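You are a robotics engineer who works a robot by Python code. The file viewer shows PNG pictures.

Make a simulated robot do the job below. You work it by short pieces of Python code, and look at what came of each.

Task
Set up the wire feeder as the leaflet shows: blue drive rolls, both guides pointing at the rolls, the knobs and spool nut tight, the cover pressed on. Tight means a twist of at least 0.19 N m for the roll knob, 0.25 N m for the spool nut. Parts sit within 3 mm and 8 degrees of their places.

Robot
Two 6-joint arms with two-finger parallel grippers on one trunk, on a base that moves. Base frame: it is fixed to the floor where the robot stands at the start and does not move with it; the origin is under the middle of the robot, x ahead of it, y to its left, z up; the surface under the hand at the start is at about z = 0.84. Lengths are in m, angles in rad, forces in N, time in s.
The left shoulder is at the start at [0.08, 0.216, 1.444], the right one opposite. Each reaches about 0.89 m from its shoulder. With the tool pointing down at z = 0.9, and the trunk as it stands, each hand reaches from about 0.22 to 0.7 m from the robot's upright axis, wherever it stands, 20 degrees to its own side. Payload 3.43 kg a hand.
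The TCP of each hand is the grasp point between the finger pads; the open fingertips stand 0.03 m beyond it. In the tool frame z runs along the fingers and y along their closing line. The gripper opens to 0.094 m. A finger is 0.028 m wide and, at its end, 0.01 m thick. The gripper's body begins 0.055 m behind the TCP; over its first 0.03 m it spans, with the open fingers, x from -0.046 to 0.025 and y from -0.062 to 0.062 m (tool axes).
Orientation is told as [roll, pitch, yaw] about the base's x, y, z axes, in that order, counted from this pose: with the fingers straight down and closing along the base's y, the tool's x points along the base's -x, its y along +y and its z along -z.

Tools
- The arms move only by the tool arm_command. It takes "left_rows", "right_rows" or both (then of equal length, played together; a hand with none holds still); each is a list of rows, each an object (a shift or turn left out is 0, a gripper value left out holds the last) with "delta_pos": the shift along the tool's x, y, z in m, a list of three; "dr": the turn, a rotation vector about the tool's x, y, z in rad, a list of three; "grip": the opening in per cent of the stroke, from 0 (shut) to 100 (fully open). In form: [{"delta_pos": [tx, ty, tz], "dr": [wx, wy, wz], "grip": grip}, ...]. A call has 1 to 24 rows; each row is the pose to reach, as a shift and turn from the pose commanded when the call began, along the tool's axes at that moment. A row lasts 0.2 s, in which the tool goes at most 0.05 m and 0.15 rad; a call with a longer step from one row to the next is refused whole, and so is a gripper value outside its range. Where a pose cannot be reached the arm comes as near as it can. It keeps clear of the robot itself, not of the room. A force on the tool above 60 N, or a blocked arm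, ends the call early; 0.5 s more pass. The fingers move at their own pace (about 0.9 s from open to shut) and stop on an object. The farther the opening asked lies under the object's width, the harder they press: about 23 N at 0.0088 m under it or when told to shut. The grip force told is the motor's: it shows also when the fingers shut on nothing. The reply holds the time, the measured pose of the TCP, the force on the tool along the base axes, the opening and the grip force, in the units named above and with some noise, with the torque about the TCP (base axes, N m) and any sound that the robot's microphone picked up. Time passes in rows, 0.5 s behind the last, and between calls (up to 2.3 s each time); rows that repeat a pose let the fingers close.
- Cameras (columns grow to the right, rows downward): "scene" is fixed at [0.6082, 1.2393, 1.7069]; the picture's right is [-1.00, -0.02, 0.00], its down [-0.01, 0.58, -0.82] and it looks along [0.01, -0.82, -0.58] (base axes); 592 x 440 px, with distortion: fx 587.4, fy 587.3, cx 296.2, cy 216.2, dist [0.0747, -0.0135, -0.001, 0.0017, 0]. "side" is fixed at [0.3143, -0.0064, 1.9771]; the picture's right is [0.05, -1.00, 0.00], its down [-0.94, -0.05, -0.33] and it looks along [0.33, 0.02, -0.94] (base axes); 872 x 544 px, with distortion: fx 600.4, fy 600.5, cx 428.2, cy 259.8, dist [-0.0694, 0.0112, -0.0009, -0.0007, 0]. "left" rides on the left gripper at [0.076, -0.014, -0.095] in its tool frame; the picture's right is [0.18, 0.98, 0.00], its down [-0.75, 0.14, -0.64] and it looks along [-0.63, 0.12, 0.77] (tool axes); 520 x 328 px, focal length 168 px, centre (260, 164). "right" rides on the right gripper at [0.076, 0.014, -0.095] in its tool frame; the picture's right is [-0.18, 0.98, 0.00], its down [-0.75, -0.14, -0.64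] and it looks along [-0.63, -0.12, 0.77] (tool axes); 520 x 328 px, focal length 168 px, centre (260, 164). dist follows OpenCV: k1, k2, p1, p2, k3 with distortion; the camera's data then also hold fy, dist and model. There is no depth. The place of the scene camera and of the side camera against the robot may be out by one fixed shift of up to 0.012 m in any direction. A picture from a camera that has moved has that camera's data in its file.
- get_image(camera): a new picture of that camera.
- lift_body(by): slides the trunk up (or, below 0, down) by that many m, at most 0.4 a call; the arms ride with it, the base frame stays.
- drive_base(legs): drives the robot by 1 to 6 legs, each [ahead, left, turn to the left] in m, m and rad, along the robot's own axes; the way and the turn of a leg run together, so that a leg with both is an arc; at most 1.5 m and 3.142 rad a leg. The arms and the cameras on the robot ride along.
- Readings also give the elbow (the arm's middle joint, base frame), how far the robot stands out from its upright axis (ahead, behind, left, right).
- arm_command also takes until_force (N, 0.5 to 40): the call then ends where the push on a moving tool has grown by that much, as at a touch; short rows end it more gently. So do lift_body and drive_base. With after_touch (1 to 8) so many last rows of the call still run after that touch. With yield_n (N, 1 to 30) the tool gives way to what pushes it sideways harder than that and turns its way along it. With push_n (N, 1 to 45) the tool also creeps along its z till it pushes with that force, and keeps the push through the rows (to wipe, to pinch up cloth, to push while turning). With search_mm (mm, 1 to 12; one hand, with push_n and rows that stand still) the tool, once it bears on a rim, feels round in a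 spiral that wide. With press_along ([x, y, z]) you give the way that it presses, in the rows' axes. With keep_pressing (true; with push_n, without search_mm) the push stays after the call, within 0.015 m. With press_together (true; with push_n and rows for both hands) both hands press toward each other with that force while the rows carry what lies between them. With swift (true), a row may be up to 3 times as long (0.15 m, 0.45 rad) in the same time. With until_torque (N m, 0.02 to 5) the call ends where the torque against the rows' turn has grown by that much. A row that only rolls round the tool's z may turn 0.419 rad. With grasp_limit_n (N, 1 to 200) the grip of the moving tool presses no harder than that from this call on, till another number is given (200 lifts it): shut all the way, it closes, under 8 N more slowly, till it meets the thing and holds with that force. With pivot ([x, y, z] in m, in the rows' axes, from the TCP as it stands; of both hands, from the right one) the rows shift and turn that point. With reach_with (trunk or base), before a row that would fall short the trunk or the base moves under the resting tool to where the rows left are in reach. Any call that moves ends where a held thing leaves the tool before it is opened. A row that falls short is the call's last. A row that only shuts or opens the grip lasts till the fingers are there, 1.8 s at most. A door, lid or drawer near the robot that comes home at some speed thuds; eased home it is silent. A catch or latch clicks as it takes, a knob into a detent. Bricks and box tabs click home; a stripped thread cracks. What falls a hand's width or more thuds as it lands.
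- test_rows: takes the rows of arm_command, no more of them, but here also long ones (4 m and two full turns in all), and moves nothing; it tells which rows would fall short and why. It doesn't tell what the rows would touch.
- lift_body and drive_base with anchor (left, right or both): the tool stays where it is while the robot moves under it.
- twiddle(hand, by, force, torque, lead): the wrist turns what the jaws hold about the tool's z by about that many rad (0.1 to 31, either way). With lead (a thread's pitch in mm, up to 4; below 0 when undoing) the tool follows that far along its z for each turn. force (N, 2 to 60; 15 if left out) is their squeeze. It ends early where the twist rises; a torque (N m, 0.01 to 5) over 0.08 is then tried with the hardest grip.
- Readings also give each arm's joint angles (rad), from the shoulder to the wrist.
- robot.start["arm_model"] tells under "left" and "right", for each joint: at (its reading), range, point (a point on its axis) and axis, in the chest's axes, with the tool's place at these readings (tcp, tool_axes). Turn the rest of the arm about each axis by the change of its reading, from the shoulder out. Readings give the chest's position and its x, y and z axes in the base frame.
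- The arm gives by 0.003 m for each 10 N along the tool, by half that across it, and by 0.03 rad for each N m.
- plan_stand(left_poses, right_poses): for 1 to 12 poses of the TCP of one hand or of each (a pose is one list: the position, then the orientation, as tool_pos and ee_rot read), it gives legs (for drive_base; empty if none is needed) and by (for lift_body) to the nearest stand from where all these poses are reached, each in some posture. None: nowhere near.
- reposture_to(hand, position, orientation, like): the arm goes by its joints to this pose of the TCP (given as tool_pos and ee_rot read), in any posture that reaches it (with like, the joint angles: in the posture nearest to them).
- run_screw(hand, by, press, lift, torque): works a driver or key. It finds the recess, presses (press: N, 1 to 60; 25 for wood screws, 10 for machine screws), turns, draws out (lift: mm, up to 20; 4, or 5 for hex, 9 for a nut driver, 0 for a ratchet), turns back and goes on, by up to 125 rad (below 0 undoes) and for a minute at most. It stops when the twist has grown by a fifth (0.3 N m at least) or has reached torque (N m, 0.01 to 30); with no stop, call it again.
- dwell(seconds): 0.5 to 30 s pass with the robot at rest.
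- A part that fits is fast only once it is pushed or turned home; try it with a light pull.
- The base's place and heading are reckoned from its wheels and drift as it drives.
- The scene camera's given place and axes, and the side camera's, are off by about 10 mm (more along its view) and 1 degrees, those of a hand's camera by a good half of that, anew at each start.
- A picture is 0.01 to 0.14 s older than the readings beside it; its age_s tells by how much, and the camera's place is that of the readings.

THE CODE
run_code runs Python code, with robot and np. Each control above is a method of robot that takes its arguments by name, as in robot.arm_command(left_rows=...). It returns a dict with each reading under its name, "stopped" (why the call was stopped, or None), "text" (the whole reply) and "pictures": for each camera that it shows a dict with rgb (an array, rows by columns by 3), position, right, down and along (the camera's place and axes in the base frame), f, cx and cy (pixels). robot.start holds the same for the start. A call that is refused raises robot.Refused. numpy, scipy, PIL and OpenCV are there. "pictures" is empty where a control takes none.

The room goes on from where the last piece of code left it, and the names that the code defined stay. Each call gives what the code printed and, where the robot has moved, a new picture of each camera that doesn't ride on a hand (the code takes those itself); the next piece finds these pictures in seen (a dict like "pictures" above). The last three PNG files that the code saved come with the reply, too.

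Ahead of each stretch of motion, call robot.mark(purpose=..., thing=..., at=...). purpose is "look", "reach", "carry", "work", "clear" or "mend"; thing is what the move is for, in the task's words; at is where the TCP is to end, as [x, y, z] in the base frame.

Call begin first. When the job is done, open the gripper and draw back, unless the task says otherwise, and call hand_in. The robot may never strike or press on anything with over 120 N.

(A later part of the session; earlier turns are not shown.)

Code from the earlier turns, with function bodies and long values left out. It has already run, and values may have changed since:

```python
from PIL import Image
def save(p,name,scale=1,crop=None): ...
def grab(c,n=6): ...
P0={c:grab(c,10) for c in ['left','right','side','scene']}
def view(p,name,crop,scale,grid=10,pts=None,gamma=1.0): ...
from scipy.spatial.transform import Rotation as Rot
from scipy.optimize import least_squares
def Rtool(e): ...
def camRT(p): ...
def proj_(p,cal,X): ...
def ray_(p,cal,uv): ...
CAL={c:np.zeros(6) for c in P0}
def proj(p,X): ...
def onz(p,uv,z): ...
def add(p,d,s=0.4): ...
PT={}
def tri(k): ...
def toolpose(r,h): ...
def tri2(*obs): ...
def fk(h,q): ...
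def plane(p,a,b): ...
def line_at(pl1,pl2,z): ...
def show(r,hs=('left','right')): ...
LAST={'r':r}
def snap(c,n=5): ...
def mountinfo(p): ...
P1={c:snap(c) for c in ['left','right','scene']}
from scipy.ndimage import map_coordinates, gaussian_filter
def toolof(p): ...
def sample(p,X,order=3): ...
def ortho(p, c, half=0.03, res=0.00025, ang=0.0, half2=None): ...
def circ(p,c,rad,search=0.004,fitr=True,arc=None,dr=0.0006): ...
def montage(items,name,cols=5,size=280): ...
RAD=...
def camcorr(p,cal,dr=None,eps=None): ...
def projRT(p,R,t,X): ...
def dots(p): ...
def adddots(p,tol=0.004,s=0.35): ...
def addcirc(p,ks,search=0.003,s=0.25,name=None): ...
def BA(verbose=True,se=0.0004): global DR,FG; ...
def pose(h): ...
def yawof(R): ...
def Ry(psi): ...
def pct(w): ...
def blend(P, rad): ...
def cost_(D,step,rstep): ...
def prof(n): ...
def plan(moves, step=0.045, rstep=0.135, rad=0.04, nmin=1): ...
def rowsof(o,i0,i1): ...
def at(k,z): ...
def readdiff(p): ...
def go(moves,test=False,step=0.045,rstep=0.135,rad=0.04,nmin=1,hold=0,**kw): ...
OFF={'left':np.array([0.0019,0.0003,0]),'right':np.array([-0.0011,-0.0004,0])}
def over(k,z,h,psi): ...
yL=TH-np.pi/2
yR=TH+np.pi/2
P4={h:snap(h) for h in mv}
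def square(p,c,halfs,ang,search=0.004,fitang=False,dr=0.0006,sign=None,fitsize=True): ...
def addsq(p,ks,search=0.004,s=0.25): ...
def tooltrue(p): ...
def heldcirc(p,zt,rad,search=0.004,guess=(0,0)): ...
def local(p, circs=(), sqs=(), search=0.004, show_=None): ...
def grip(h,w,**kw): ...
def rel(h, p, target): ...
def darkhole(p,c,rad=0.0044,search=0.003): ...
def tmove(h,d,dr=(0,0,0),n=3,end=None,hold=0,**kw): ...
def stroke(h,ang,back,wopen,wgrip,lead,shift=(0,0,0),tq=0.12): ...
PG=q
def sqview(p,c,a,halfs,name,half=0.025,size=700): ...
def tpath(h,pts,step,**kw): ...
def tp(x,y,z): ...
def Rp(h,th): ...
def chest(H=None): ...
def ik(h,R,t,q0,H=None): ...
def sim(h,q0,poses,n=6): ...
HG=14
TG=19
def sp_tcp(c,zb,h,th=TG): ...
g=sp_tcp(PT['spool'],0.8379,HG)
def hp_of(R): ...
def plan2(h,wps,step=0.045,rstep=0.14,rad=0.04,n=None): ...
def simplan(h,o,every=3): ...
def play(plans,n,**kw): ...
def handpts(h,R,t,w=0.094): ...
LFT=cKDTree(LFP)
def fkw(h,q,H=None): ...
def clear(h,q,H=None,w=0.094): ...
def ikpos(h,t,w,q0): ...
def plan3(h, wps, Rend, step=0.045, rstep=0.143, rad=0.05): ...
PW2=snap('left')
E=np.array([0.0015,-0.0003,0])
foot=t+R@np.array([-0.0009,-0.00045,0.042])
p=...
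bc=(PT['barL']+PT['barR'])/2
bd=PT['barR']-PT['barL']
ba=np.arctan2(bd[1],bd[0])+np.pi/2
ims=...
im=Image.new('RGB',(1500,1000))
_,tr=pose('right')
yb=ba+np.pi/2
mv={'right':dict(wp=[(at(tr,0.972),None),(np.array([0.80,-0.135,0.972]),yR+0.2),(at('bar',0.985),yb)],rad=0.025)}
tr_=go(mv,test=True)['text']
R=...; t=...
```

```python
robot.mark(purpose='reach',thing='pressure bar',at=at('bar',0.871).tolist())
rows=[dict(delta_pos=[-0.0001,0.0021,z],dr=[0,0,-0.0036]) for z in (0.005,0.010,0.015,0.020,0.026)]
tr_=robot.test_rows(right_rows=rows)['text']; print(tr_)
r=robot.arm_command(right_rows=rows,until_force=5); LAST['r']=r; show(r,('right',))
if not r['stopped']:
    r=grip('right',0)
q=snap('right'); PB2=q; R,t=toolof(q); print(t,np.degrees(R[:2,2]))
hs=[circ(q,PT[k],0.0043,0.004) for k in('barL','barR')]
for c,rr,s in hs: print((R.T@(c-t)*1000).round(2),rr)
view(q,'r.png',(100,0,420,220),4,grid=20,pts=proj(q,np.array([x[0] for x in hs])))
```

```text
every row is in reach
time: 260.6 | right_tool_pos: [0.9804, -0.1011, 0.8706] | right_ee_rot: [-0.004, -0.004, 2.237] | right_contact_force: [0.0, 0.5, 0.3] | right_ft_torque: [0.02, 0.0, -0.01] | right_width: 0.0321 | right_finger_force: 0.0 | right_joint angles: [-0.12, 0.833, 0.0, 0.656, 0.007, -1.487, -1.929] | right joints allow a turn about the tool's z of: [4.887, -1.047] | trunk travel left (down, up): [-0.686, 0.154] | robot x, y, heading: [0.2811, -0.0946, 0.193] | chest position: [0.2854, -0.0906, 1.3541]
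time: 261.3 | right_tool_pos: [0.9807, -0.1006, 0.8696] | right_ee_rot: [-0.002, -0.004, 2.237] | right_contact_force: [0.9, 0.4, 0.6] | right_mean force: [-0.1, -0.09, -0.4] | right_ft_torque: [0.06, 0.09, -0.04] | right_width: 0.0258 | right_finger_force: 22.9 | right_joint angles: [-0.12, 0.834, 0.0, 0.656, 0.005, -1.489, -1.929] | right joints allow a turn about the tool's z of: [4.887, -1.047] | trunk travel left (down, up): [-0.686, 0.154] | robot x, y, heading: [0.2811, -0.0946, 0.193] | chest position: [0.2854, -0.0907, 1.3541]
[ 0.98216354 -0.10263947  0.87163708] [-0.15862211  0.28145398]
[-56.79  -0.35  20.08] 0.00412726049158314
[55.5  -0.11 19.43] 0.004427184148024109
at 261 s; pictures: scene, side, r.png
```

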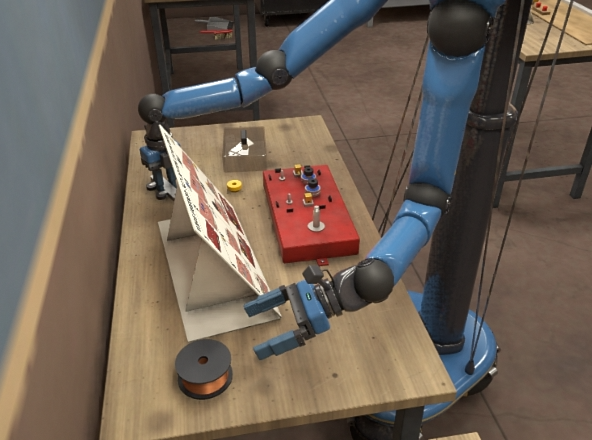

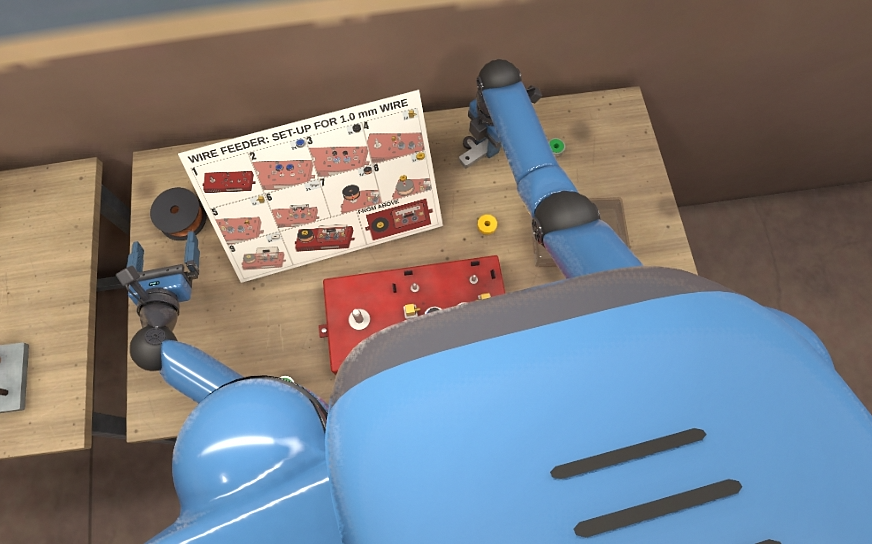

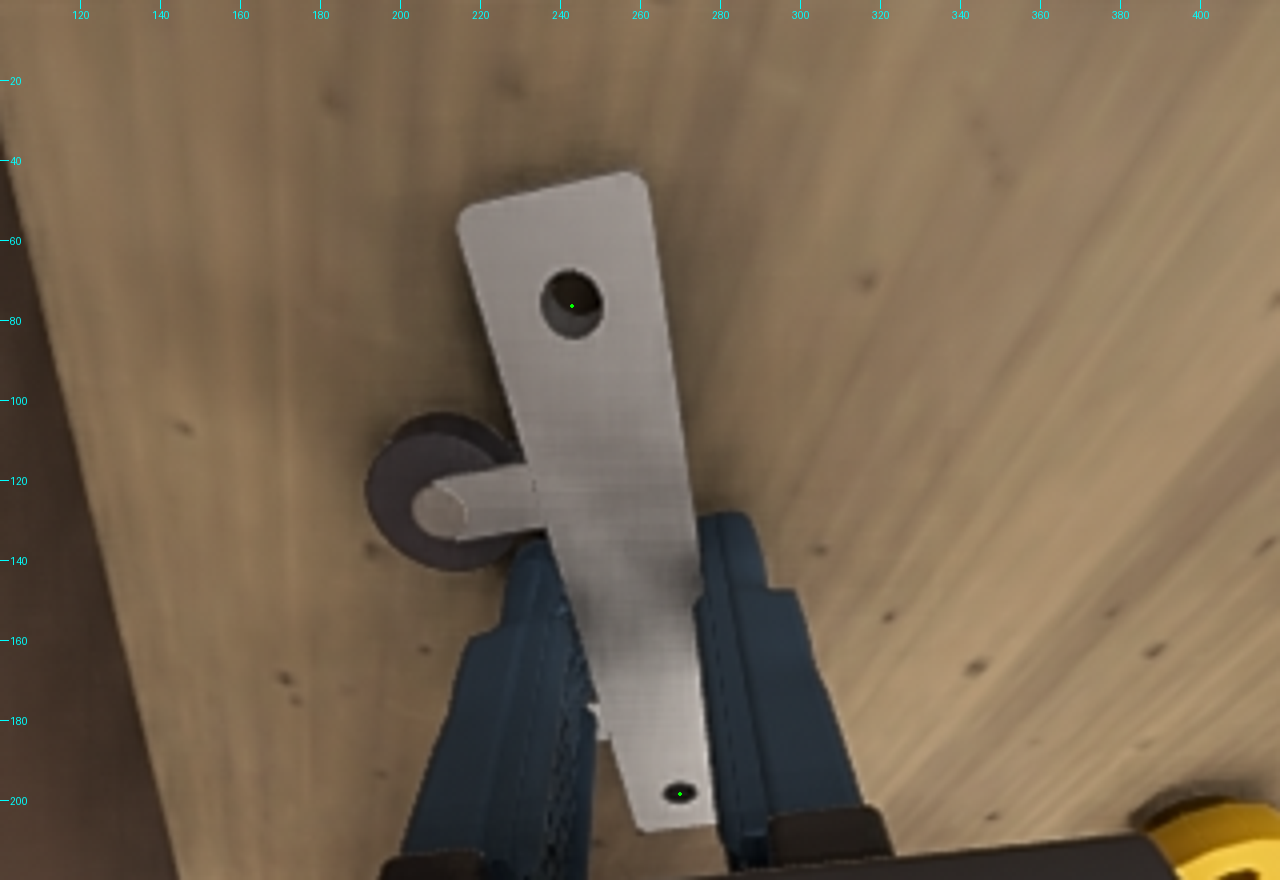

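```python
def rowsof(o,i0,i1):
    R,t=(o['R'],o['t']) if i0==0 else (o['Rs'][i0-1],o['Q'][i0-1,:3]); rows=[]; prev=np.zeros(3)
    for i in range(i0,i1):
        v=Rot.from_matrix(R.T@o['Rs'][i]).as_rotvec(); a=np.linalg.norm(v)
        if a>1e-6:
            w=v*(1-2*np.pi/a)
            if np.linalg.norm(w-prev)<np.linalg.norm(v-prev): v=w
        prev=v
        row=dict(delta_pos=(R.T@(o['Q'][i,:3]-t)).tolist(),dr=v.tolist())
        if o['grip'] is not None and i>=o['gfrom']: row['grip']=pct(o['grip'])
        rows.append(row)
    return rows
robot.mark(purpose='carry',thing='pressure bar',at=[0.657,-0.019,0.955])
r=robot.lift_body(by=0.098); LAST['r']=r; show(r,('right',))
PT['pins']=(PT['pLT']+PT['pRT'])/2; OFF['right']=np.array([-0.0006,-0.00023,0]); E=np.array([0.0012,0.0003,0])
R,t=pose('right'); y0=yawof(R)
mv={'right':dict(wp=[(np.array([0.87,-0.145,0.976]),y0-1.25),(np.array([0.74,-0.10,0.976]),y0-2.8),(over('pins',0.976,'right',yL)-E,yL),(over('pins',0.956,'right',yL)-E,yL)],rad=0.03,raw=True)}
out,n=plan(mv,0.045,0.17); o=out['right']; print(n)
for Q,Rr in zip(o['Q'],o['Rs']):
    P=np.r_[handpts('right',Rr,Q[:3],0.03),Q[:3]+np.array([(x,y,0.034) for x in(-.07,.07) for y in(-.043,.013)])@Rr.T]; print(Q.round(3),round(LFT.query(P)[0].min(),3),end=' | ')
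tr_=go(mv,test=True,rstep=0.17)['text']
if 'every row' in tr_ and n<=24:
    r=go(mv,rstep=0.17,swift=True)
    p=snap('right')
    view(p,'r.png',(100,0,420,220),4,grid=20,pts=proj(p,np.array([PT[k] for k in PT if k[0]!='t'])))
```

```text
time: 263.1 | right_tool_pos: [0.9824, -0.0998, 0.967] | right_ee_rot: [-0.002, -0.004, 2.237] | right_contact_force: [-0.7, 0.3, -1.7] | right_ft_torque: [0.0, 0.0, 0.0] | right_width: 0.0257 | right_finger_force: 22.5 | right_joint angles: [-0.12, 0.834, 0.0, 0.653, 0.005, -1.487, -1.929] | trunk travel left (down, up): [-0.784, 0.056] | robot x, y, heading: [0.2811, -0.0946, 0.193] | chest position: [0.2849, -0.0913, 1.4527]
23
[ 0.975 -0.105  0.969  2.145] 0.097 | [ 0.959 -0.111  0.97   1.976] 0.091 | [ 0.944 -0.117  0.971  1.808] 0.088 | [ 0.929 -0.123  0.972  1.639] 0.086 | [ 0.914 -0.129  0.973  1.47 ] 0.087 | [ 0.898 -0.134  0.974  1.301] 0.09 | [ 0.883 -0.139  0.975  1.133] 0.093 | [ 0.868 -0.14   0.976  0.964] 0.096 | [ 0.854 -0.138  0.976  0.795] 0.098 | [ 0.84  -0.135  0.976  0.627] 0.1 | [ 0.826 -0.13   0.976  0.458] 0.101 | [ 0.811 -0.125  0.976  0.289] 0.102 | [ 0.797 -0.12   0.976  0.12 ] 0.1 | [ 0.783 -0.115  0.976 -0.048] 0.101 | [ 0.769 -0.11   0.976 -0.217] 0.102 | [ 0.755 -0.104  0.976 -0.386] 0.105 | [ 0.739 -0.096  0.976 -0.555] 0.108 | [ 0.723 -0.084  0.976 -0.723] 0.111 | [ 0.706 -0.067  0.976 -0.892] 0.115 | [ 0.689 -0.05   0.976 -1.061] 0.123 | [ 0.671 -0.034  0.976 -1.229] 0.133 | [ 0.658 -0.021  0.97  -1.356] 0.136 | [ 0.655 -0.018  0.956 -1.381] 0.13 | 23 rows: every row is in reach
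time: 268.1 | right_tool_pos: [0.6539, -0.0171, 0.9549] | right_ee_rot: [0.005, -0.006, -1.382] | right_contact_force: [0.2, -0.5, -1.9] | right_ft_torque: [-0.03, -0.03, 0.01] | right_width: 0.0257 | right_finger_force: 23.2 | right_joint angles: [-0.639, 0.052, 0.0, 1.847, -0.007, -1.897, 2.21] | right joints allow a turn about the tool's z of: [0.698, -5.061] | trunk travel left (down, up): [-0.784, 0.056] | robot x, y, heading: [0.2811, -0.0946, 0.193] | chest position: [0.2848, -0.0911, 1.4537]
right rows 23 true [ 0.6559 -0.018   0.9555] err mm [ 0.4  0.4 -0.5] yaw -79.1 tilt [ 0.43 -0.22]
at 268 s; pictures: scene, side, r.png
```

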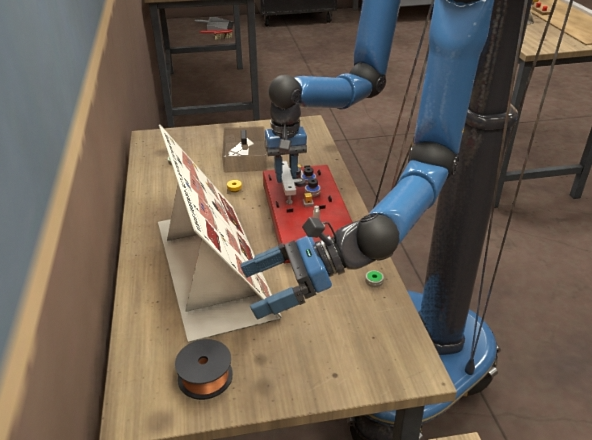

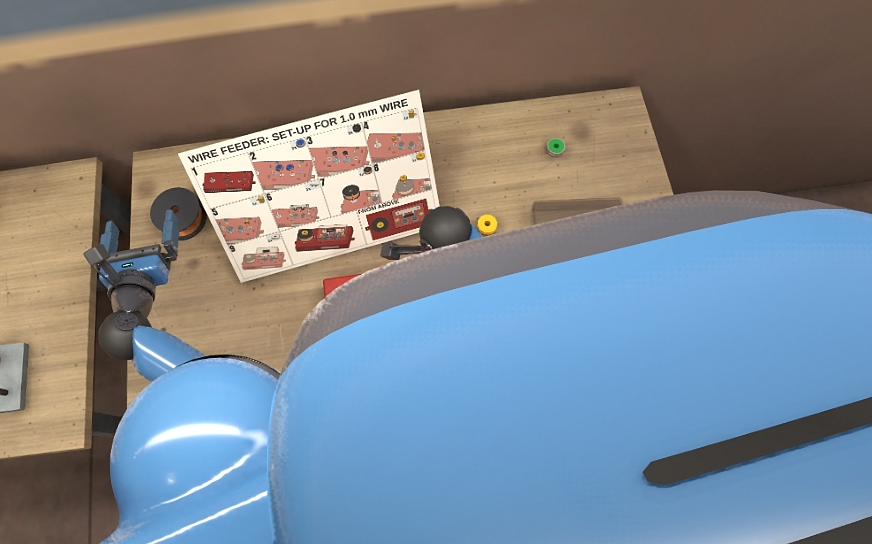

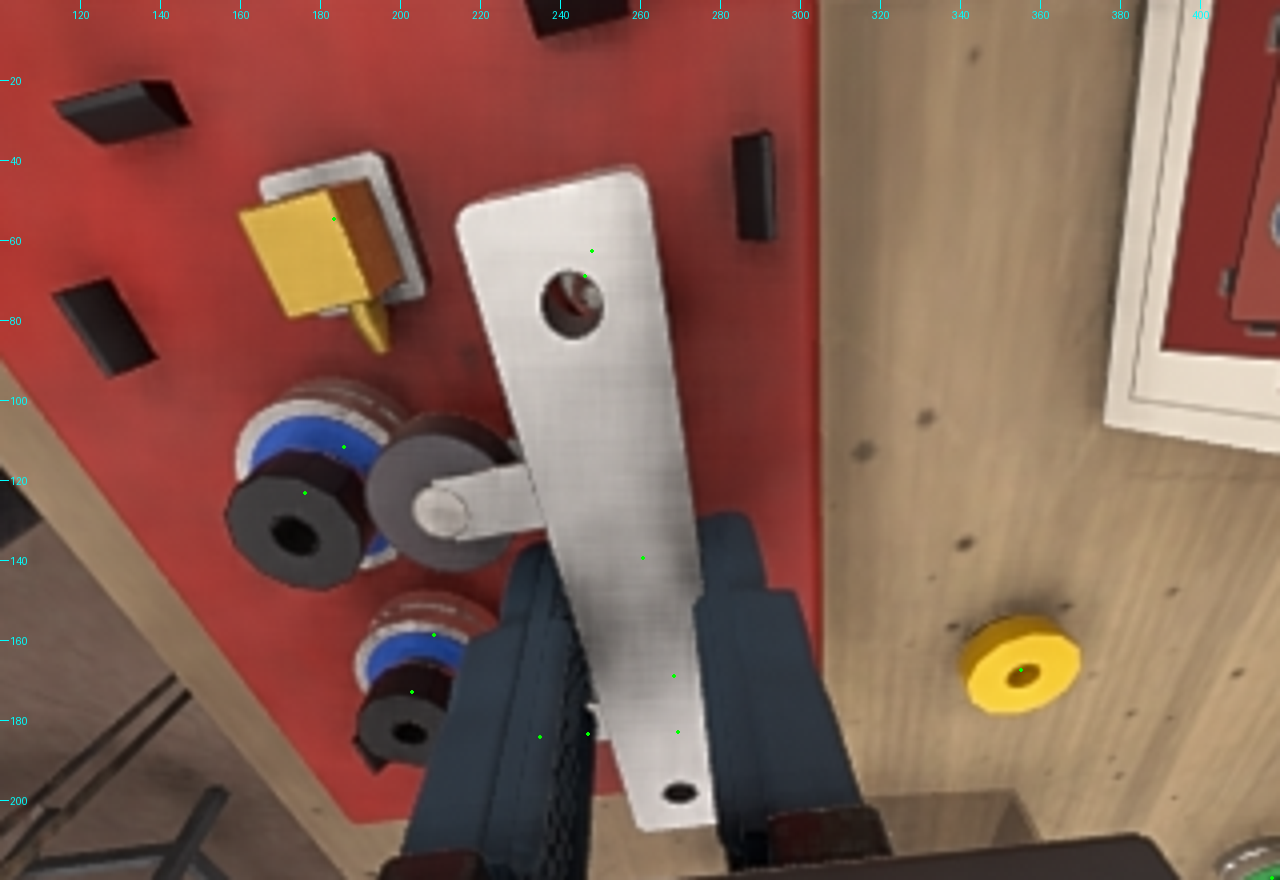

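```python
PT['kL']=at('rLT',0.9268); PT['kR']=at('rRT',0.9268); RAD.update(kL=0.0043,kR=0.0043)
def local2(p,obs,usedots=True,sz=0.0007):
    p['eps']=np.zeros(3) if 'eps' not in p else p['eps']
    obs=list(obs)
    if usedots:
        tk=[k for k in PT if k[0]=='t']
        for uv,X in dots(p):
            D=np.array([np.linalg.norm((PT[k]-X)[:2]) for k in tk])
            if D.min()<0.0025: obs.append((tk[D.argmin()],uv))
    X=np.array([PT[k] for k,_ in obs]); uv=np.array([u for _,u in obs])
    R0_,t0_=camcorr(p,CAL[p['cam']],None,np.zeros(3))
    def f(e): return np.r_[((projRT(p,Rot.from_rotvec(e[3:]).as_matrix()@R0_,t0_+e[:3],X)-uv)/0.3).ravel(),e[:3]/[0.003,0.003,sz],e[3:]/0.0025]
    s=least_squares(f,np.zeros(6),loss='soft_l1',x_scale=0.001); Q=Rot.from_rotvec(s.x[3:]).as_matrix()
    print('eps',(s.x[:3]*1000).round(1),'rot',np.degrees(s.x[3:]).round(2),{k:(s.fun[2*i:2*i+2]*.3).round(1).tolist() for i,(k,_) in enumerate(obs)})
    R,t=toolof(p); return Q@R, t0_+s.x[:3]+Q@(t-t0_)
pp=dict(p); pp['rgb']=(255*(p['rgb']/255.)**0.5)
obs=local(pp,['kL','kR','nut'],[],0.004,'a.png'); p['eps']=pp['eps']
c,rr,s=circ(p,PT['pLT'],0.002,0.001); print('pin tip',(c-PT['pLT'])*1000,rr)
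Rt,tt=local2(p,obs)
R,t=tooltrue(p)
hs=[circ(p,t+R@np.array(x),0.0043,0.002) for x in([-.0566,-.0003,.0199],[.0554,-.0001,.0193])]
HB=[R.T@(c-t) for c,_,_ in hs]; print([(x*1000).round(2) for x in HB])
for hb,k in zip(HB,('pRT','pLT')): print(k,(Rt.T@(PT[k]-(tt+Rt@(hb+[0,0,0.014])))*1000).round(2),(R.T@(PT[k]-(t+R@(hb+[0,0,0.014])))*1000).round(2))
print(np.degrees(Rt[:2,2]))
view(p,'r.png',(220,50,270,100),16,pts=proj(p,np.array([PT['pLT'],hs[1][0],hs[1][0]-[0,0,0.014]])))
```

```text
eps [-1.7  3.2 -0.5] res px {'kL': [0.1, -0.1], 'kR': [-0.2, -0.1], 'nut': [-0.1, 0.4]} read-cam [-2.   0.9 -0.6]
pin tip [-0.29894081  0.25446347  0.        ] 0.0016358916578349779
eps [-1.6  3.1 -0.5] rot [ 0.02 -0.01 -0.09] {'kL': [0.1, -0.1], 'kR': [-0.1, -0.1], 'nut': [0.1, 0.2], 't32': [-0.1, -0.1], 't30': [0.0, 0.2], 't28': [-0.0, 0.1], 't22': [-0.0, 0.1], 't27': [0.1, -0.1], 't23': [0.1, -0.1], 't24': [-0.2, -0.2]}
[array([-56.55,  -0.29,  19.9 ]), array([55.55, -0.05, 19.3 ])]
pRT [-3.5   1.41  6.83] [-3.59  1.32  6.85]
pLT [-3.55  1.51  6.98] [-3.64  1.59  6.98]
[ 0.44590068 -0.20387272]
at 268 s; pictures: a.png, r.png
```

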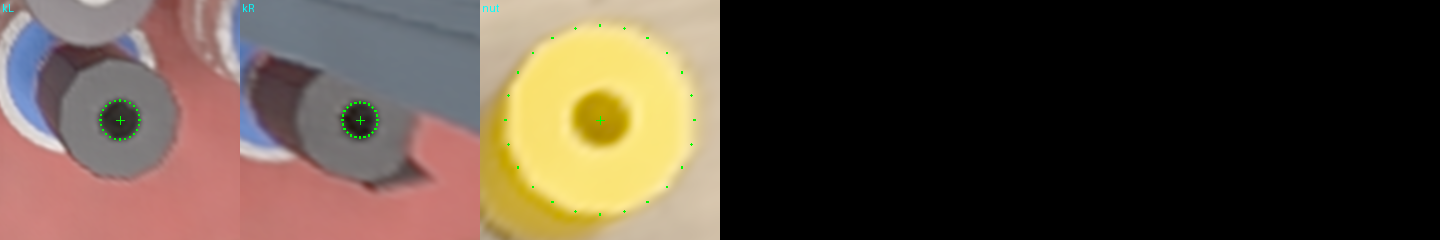

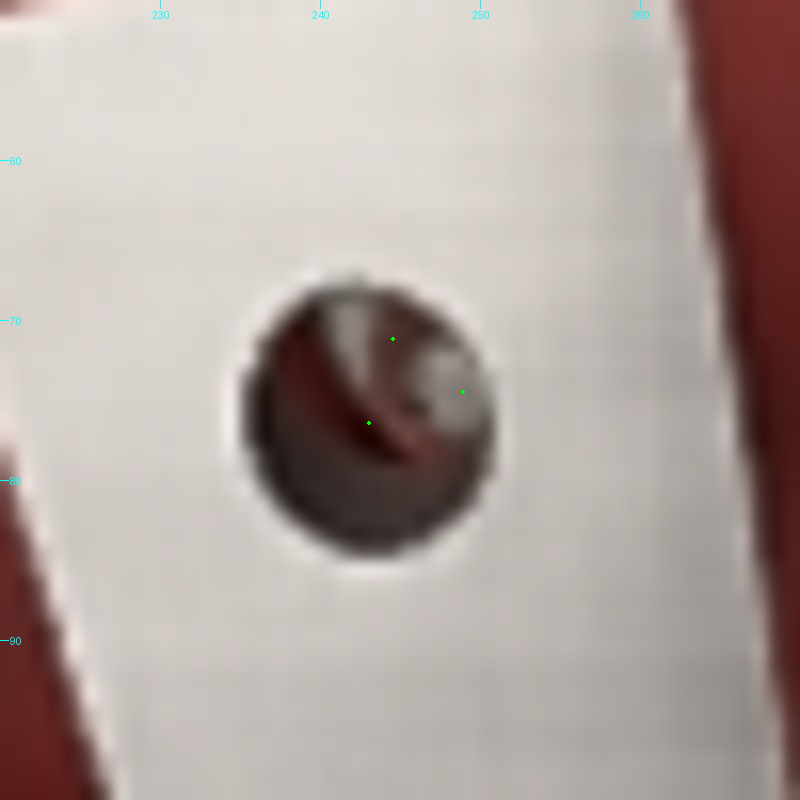

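```python
robot.mark(purpose='carry',thing='pressure bar',at=at('pins',0.9255).tolist())
dn=Rt.T@np.array([0,0,-1.]); a0=np.array([-0.0035,0.00145,0.007])-dn*0.007
r=tpath('right',[a0+dn*0.002,a0+dn*0.034],0.0045,until_force=8)
p=snap('right'); pp=dict(p); pp['rgb']=(255*(p['rgb']/255.)**0.5)
obs=local(pp,['kL','nut'],[],0.004); p['eps']=pp['eps']; R,t=tooltrue(p)
hs=[circ(p,t+R@np.array(x),0.0043,0.002) for x in([-.0566,-.0003,.0199],[.0554,-.0001,.0193])]
print(t,[(c.round(4),(R.T@(c-t)*1000).round(2)) for c,_,_ in hs])
view(p,'r.png',(100,0,420,220),4,grid=20)
```

```text
time: 270.7 | right_tool_pos: [0.6565, -0.0203, 0.9247] | right_ee_rot: [0.005, -0.004, -1.382] | right_contact_force: [0.2, 0.0, -2.0] | right_ft_torque: [0.0, -0.01, -0.03] | right_width: 0.0257 | right_finger_force: 22.5 | right_joint angles: [-0.628, 0.037, 0.0, 1.77, -0.007, -1.805, 2.197] | right joints allow a turn about the tool's z of: [0.698, -5.061] | trunk travel left (down, up): [-0.784, 0.056] | robot x, y, heading: [0.2812, -0.0946, 0.193] | chest position: [0.2847, -0.091, 1.4537] | stopped in row 9 (right hand): the force on the tool changed by as much as was asked; the commanded pose now lies on the row's line, as far along as the tool got
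eps [-0.8  2.2  0.7] res px {'kL': [-0.0, -0.1], 'nut': [0.1, 0.3]} read-cam [-1.5 -0.1  0.1]
[ 0.65715785 -0.01804216  0.92526385] [(array([ 0.6676, -0.0739,  0.9056]), array([-56.74,  -0.32,  19.9 ])), (array([0.6467, 0.0366, 0.9058]), array([55.65, -0.08, 19.3 ]))]
at 271 s; pictures: scene, side, r.png
```

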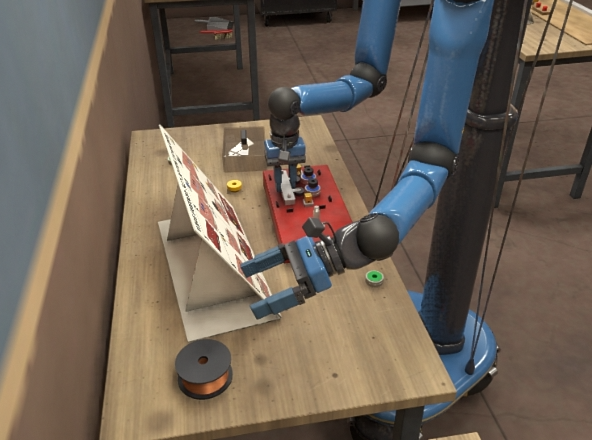

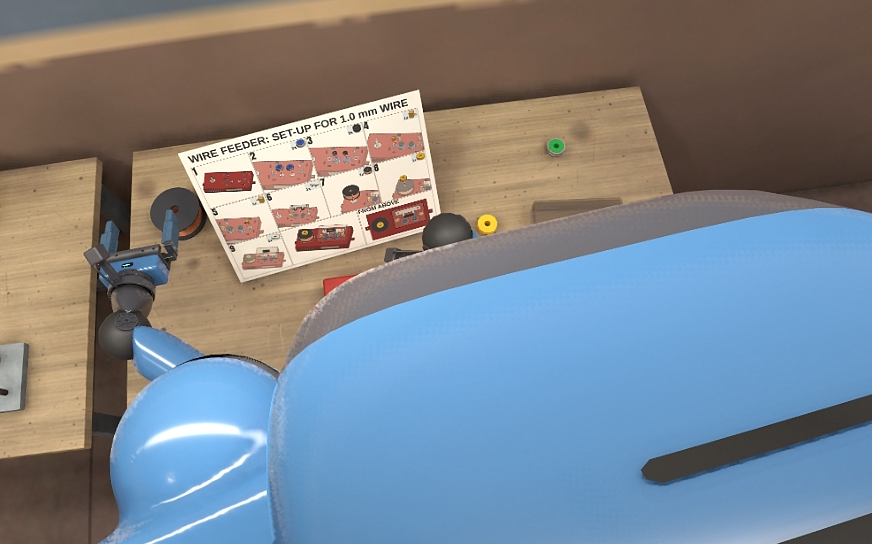

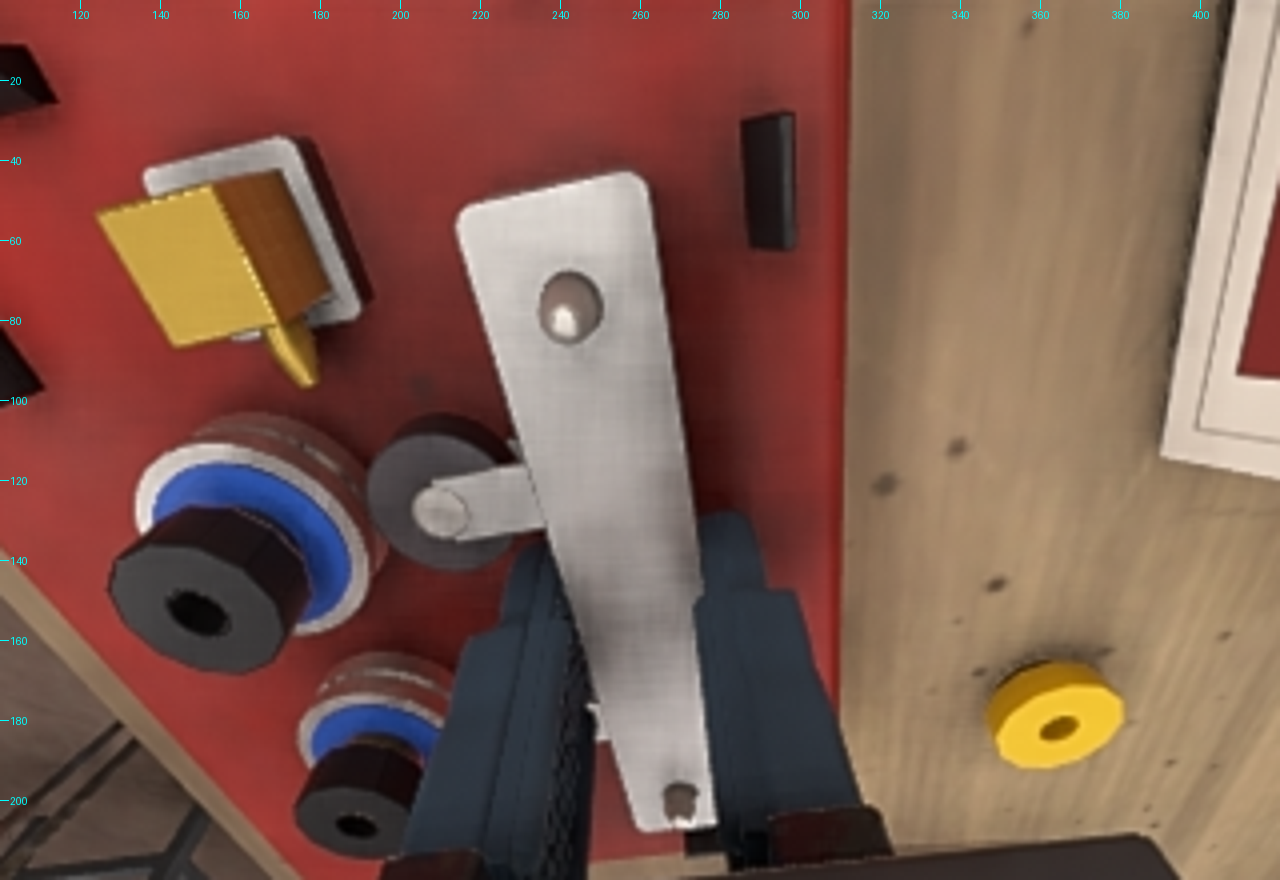

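```python
robot.mark(purpose='clear',thing='pressure bar',at=at('pins',0.975).tolist())
r=grip('right',0.031)
R,tr=pose('right'); y0=yawof(R)
mv={'right':dict(wp=[(at(tr,0.975),y0),(np.array([0.74,-0.075,0.975]),y0+1.3),(at('nut',0.965),np.radians(60)),(at('nut',0.905),np.radians(70))],rad=0.02,raw=True,grip=0.06,gfrom=4)}
out,n=plan(mv,0.04,0.14); print(n,out['right']['Q'][:4].round(3))
pre=g-0.052*Rp(HG,TG)[:,2]+[0,0,0.002]
R,tl=pose('left')
oL,n2=plan2('left',[(at(tl+(pre-tl)*0.3,0.93),HG,TG),(pre,HG,TG)],n=n,rad=0.04); print(n2,pre)
for Q,Rr in zip(out['right']['Q'],out['right']['Rs']): print(round(LFT.query(handpts('right',Rr,Q[:3],0.06))[0].min(),3),end=' ')
print()
for Q,Rr in zip(oL['Q'],oL['Rs']): print(round(LFT.query(handpts('left',Rr,Q[:3]))[0].min(),3),end=' ')
tr_=robot.test_rows(left_rows=rowsof(oL,0,n),right_rows=rowsof(out['right'],0,n))['text']; print(tr_)
if 'every row' in tr_ and n<=24 and n2==n:
    robot.mark(purpose='reach',thing='spool',at=pre.tolist())
    r=play({'left':oL,'right':out['right']},n)
    q=snap('left',8); PS1=q; view(q,'l.png',(140,40,400,220),5,grid=20,pts=proj(q,np.array([PT['spool']])))
    PN=snap('right'); view(PN,'r.png',(0,0,520,270),3,grid=20,pts=proj(PN,np.array([PT['nut']])))
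```

```text
time: 271.4 | right_tool_pos: [0.6566, -0.0203, 0.9245] | right_ee_rot: [0.004, -0.004, -1.379] | right_contact_force: [0.6, -0.8, 0.1] | right_mean force: [-0.3, -0.19, -0.31] | right_ft_torque: [-0.03, 0.01, 0.02] | right_width: 0.0304 | right_finger_force: 0.1 | right_joint angles: [-0.628, 0.037, 0.0, 1.768, -0.007, -1.805, 2.197] | right joints allow a turn about the tool's z of: [0.698, -5.061] | trunk travel left (down, up): [-0.784, 0.056] | robot x, y, heading: [0.2811, -0.0946, 0.193] | chest position: [0.2846, -0.0911, 1.4537]
21 [[ 0.658 -0.02   0.946 -1.382]
 [ 0.664 -0.024  0.972 -1.287]
 [ 0.673 -0.03   0.975 -1.147]
 [ 0.682 -0.036  0.975 -1.007]]
21 [0.71568835 0.51159803 0.88379659]
0.111 0.121 0.117 0.111 0.105 0.1 0.096 0.093 0.091 0.089 0.088 0.087 0.087 0.087 0.088 0.089 0.091 0.092 0.091 0.081 0.077 
0.046 0.044 0.043 0.042 0.041 0.041 0.041 0.042 0.043 0.044 0.043 0.043 0.043 0.045 0.047 0.047 0.046 0.045 0.045 0.045 0.045 every row is in reach
time: 276.1 | left_tool_pos: [0.7172, 0.5106, 0.8849] | left_ee_rot: [-0.007, 1.243, -2.907] | left_contact_force: [0.5, -0.1, 0.4] | left_ft_torque: [0.02, -0.02, -0.02] | left_width: 0.0939 | left_finger_force: 0.1 | left_joint angles: [0.82, 0.199, 0.0, 0.983, 1.51, -0.721, 1.347] | right_tool_pos: [0.7941, -0.1021, 0.9057] | right_ee_rot: [0.002, -0.003, 1.223] | right_contact_force: [0.8, 0.1, 0.3] | right_ft_torque: [-0.01, -0.04, 0.02] | right_width: 0.0598 | right_finger_force: 0.1 | right_joint angles: [-0.251, 0.215, 0.0, 1.485, 0.003, -1.698, -0.78] | left joints allow a turn about the tool's z of: [4.363, -1.571] | right joints allow a turn about the tool's z of: [3.665, -2.094] | trunk travel left (down, up): [-0.784, 0.056] | robot x, y, heading: [0.2812, -0.0946, 0.193] | chest position: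 [0.2846, -0.0912, 1.4537]
left rows 21 true [0.7173 0.5117 0.8838] err mm [1.6 0.1 0. ] h,pitch [13.81 18.81] roll -0.1
right rows 21 true [ 0.7946 -0.1034  0.9078] err mm [-3.4 -2.1  2.8] h,pitch [-109.94   90.23] roll 0.12
at 276 s; pictures: scene, side, l.png, r.png
```

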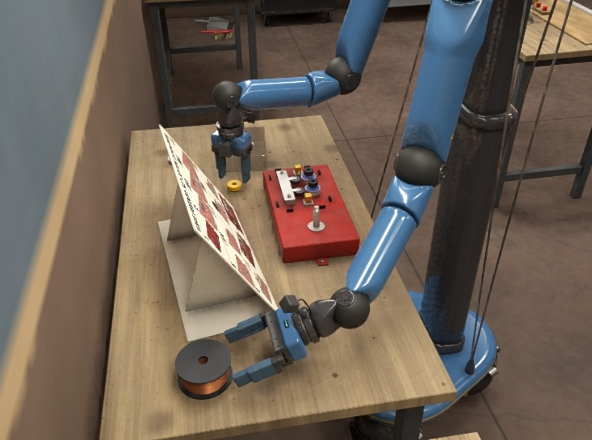

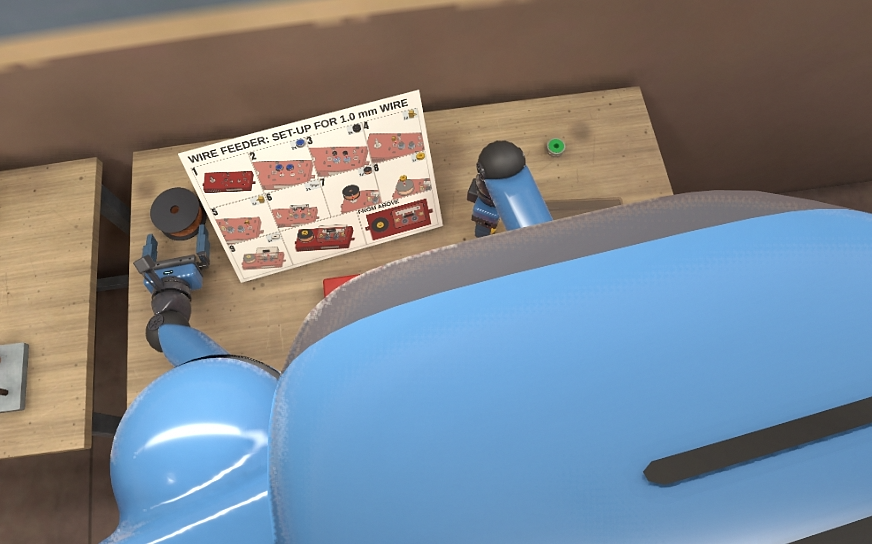

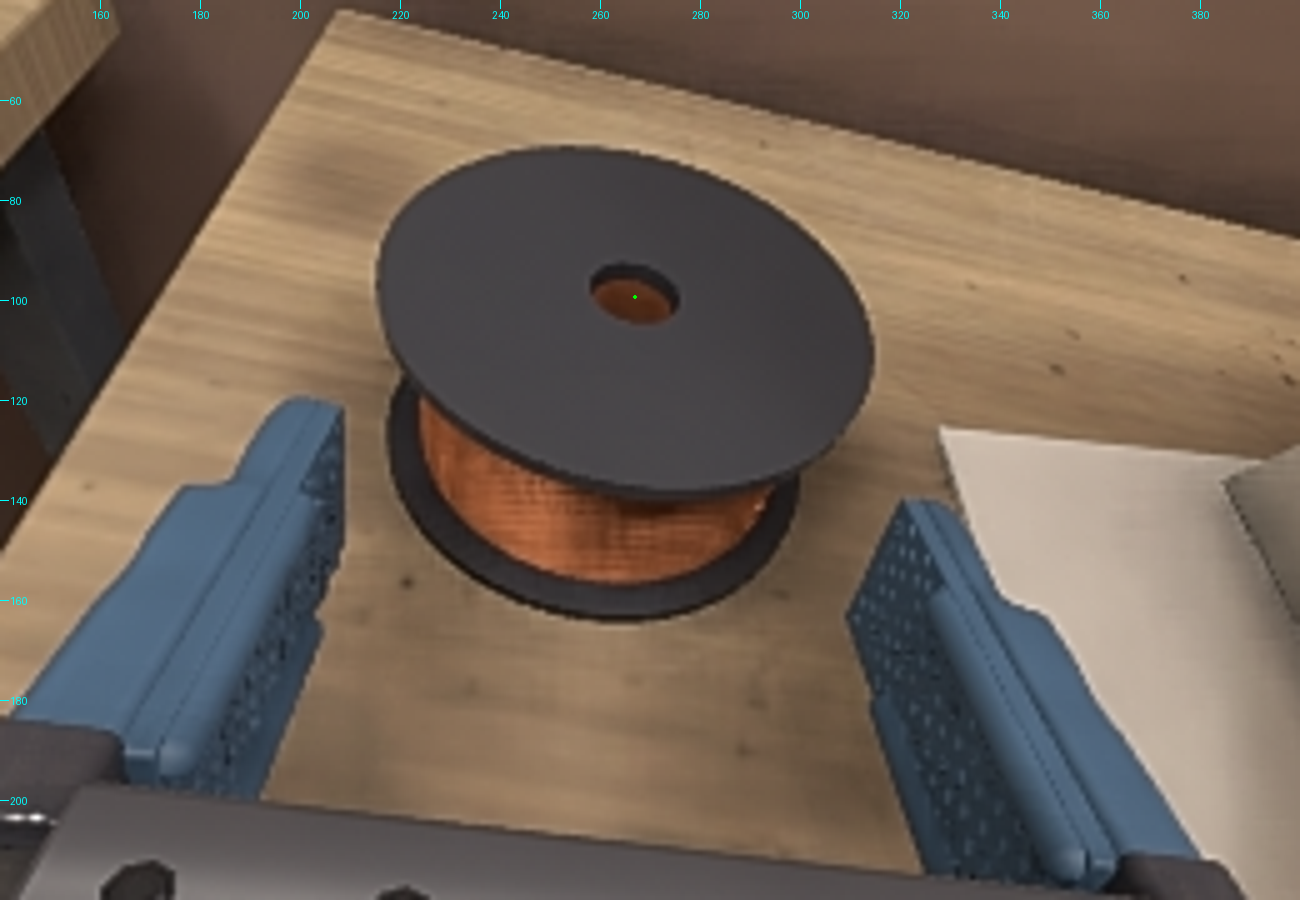

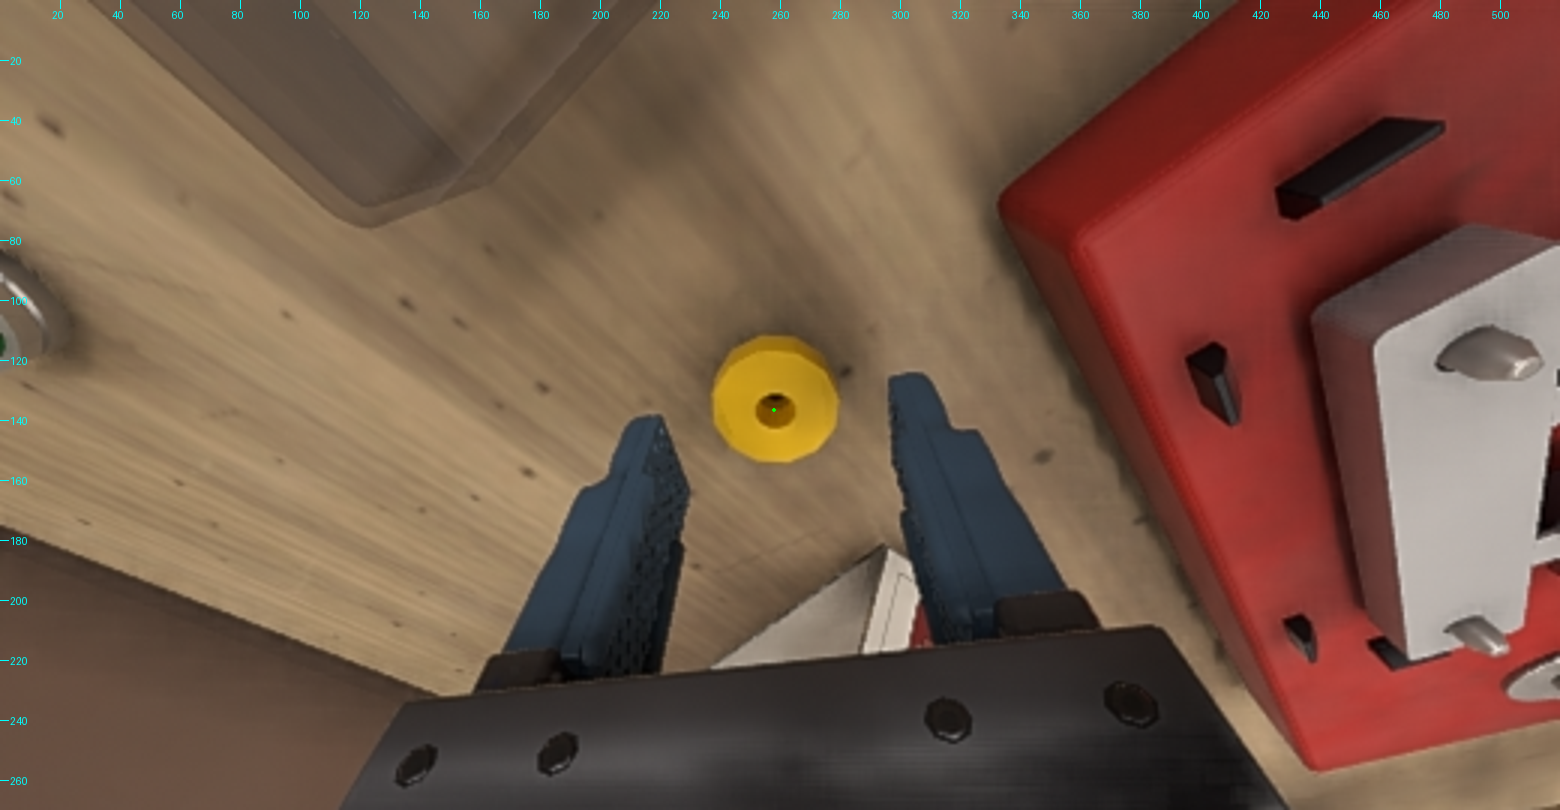

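```python
def edgepts(p,c,rad,arc,n=30,w=2.5):
    a=p['rgb'].astype(float); out=[]
    for th in np.radians(np.linspace(arc[0],arc[1],n)):
        X=lambda t:np.array(c)+rad*np.array([np.cos(t),np.sin(t),0])
        u,u2=proj(p,np.array([X(th),X(th+0.01)])); tg=(u2-u)/np.linalg.norm(u2-u); nm=np.array([tg[1],-tg[0]])
        s=np.arange(-w,w+.01,0.1); Q=u+s[:,None]*nm-0.5
        v=np.stack([np.mean([map_coordinates(a[...,k],[(Q+j*tg)[:,1],(Q+j*tg)[:,0]],order=3) for j in(-.7,0,.7)],0) for k in range(3)],-1) if False else None
        v=np.mean([np.stack([map_coordinates(p['_f'][...,k],[(Q+j*tg)[:,1],(Q+j*tg)[:,0]],order=3,prefilter=False) for k in range(3)],-1) for j in(-.7,0,.7)],0)
        gq=np.linalg.norm(np.gradient(v,axis=0),axis=1); i=gq.argmax()
        if 2<i<len(s)-3 and gq[i]>1.0: out.append(u+s[i]*nm)
    return np.array(out)
from scipy.ndimage import spline_filter
def prep(p): p['_f']=np.stack([spline_filter(p['rgb'][...,k].astype(float)) for k in range(3)],-1)
def spoolfit(views,x0=None,fixed=None):
    # x: R,H,t,Rw + per view centre of the bottom
    par=np.array([0.0498,0.0455,0.003,0.041]); cs=[np.array(v[2],float) for v in views]
    for it in range(3):
        E=[]
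        for j,(p,arcs,_) in enumerate(views):
            prep(p)
            for kind,arc in arcs:
                z,rad={'top':(par[1],par[0]),'under':(par[1]-par[2],par[0]),'wind':(par[2],par[3]),'bot':(0,par[0])}[kind]
                e=edgepts(p,cs[j]+[0,0,z],rad,arc,w=2.5 if it==0 else 1.5)
                rays=[ray_(p,CAL[p['cam']],u) for u in e]
                if len(e): E.append((j,kind,rays[0][0],np.array([d for _,d in rays])))
        def f(x):
            r=[]
            for j,kind,t,D in E:
                c=x[4+3*j:7+3*j]; z,rad={'top':(x[1],x[0]),'under':(x[1]-x[2],x[0]),'wind':(x[2],x[3]),'bot':(0,x[0])}[kind]
                X=t+D*((c[2]+z-t[2])/D[:,2])[:,None]; r.append((np.linalg.norm(X[:,:2]-c[:2],axis=1)-rad)/0.0003)
            if fixed is None: r.append((x[6::3]-0.8379)/0.001); r.append([(x[0]-0.05)/0.0002])
            else: r.append((x[:4]-fixed)/1e-5)
            return np.concatenate(r)
        s=least_squares(f,np.r_[par,np.ravel(cs)],loss='soft_l1',x_scale=0.001); par=s.x[:4]; cs=list(s.x[4:].reshape(-1,3))
    return par,cs,np.std(s.fun)
c0=at('spool',0.8379)
A1=[('top',(-65,95)),('under',(160,230)),('wind',(145,250)),('bot',(140,250))]
par,cs,sd_=spoolfit([(PS1,A1,c0),(PW2,A1,c0),(PG,[('top',(-90,40)),('under',(135,195)),('wind',(110,210)),('bot',(100,215))],c0)])
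print(par*1000,cs,sd_)
SP=par.copy(); R,t=toolof(PS1)
def onplane_tool(p,uv,y):
    R,t=tooltrue(p); o,d=ray_(p,CAL[p['cam']],uv); o=R.T@(o-t); d=R.T@d; return ((o+d*(y-o[1])/d[1])*1000).round(1)
for uv in [(320.2,140),(309.2,163.2),(326,159.5),(351,211),(313.8,181),(325,215)]: print(uv,onplane_tool(PS1,uv,0.0473))
for uv in [(208.6,121),(208.8,147.5),(202.6,161),(204.3,165),(192.5,199.5),(203.5,140),(177,195)]: print(uv,onplane_tool(PS1,uv,-0.0467))
th=np.linspace(0,2*np.pi,48); ring=lambda c,z,r_:c+np.c_[r_*np.cos(th),r_*np.sin(th),np.full(48,z)]
view(PS1,'l.png',(200,55,330,175),10,pts=proj(PS1,np.r_[ring(cs[0],par[1],par[0]),ring(cs[0],par[1]-par[2],par[0]),ring(cs[0],par[2],par[3]),ring(cs[0],0,par[0])]),gamma=0.7)
view(PS1,'a.png',(295,130,385,225),12,gamma=0.7)
```

```text
[49.92368633 44.56761643  3.38073818 41.84097538] [array([0.79429194, 0.53101158, 0.83762452]), array([0.79439449, 0.53035074, 0.83824963]), array([0.79242328, 0.52960963, 0.83792449])] 0.7850167063695649
(320.2, 140) [12.8 47.3 30.1]
(309.2, 163.2) [-13.3  47.3  29.8]
(326, 159.5) [ 8.8 47.3  7.9]
(351, 211) [  8.8  47.3 -38.7]
(313.8, 181) [-15.6  47.3   8.2]
(325, 215) [-16.   47.3 -25.2]
(208.6, 121) [ 13.7 -46.7  28.9]
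(208.8, 147.5) [-11.5 -46.7  28.4]
(202.6, 161) [-10.4 -46.7   8.1]
(204.3, 165) [-18.2 -46.7  12.4]
(192.5, 199.5) [-22.5 -46.7 -20. ]
(203.5, 140) [  6.2 -46.7  12.7]
(177, 195) [  5.3 -46.7 -38.8]
at 276 s; pictures: l.png, a.png
```

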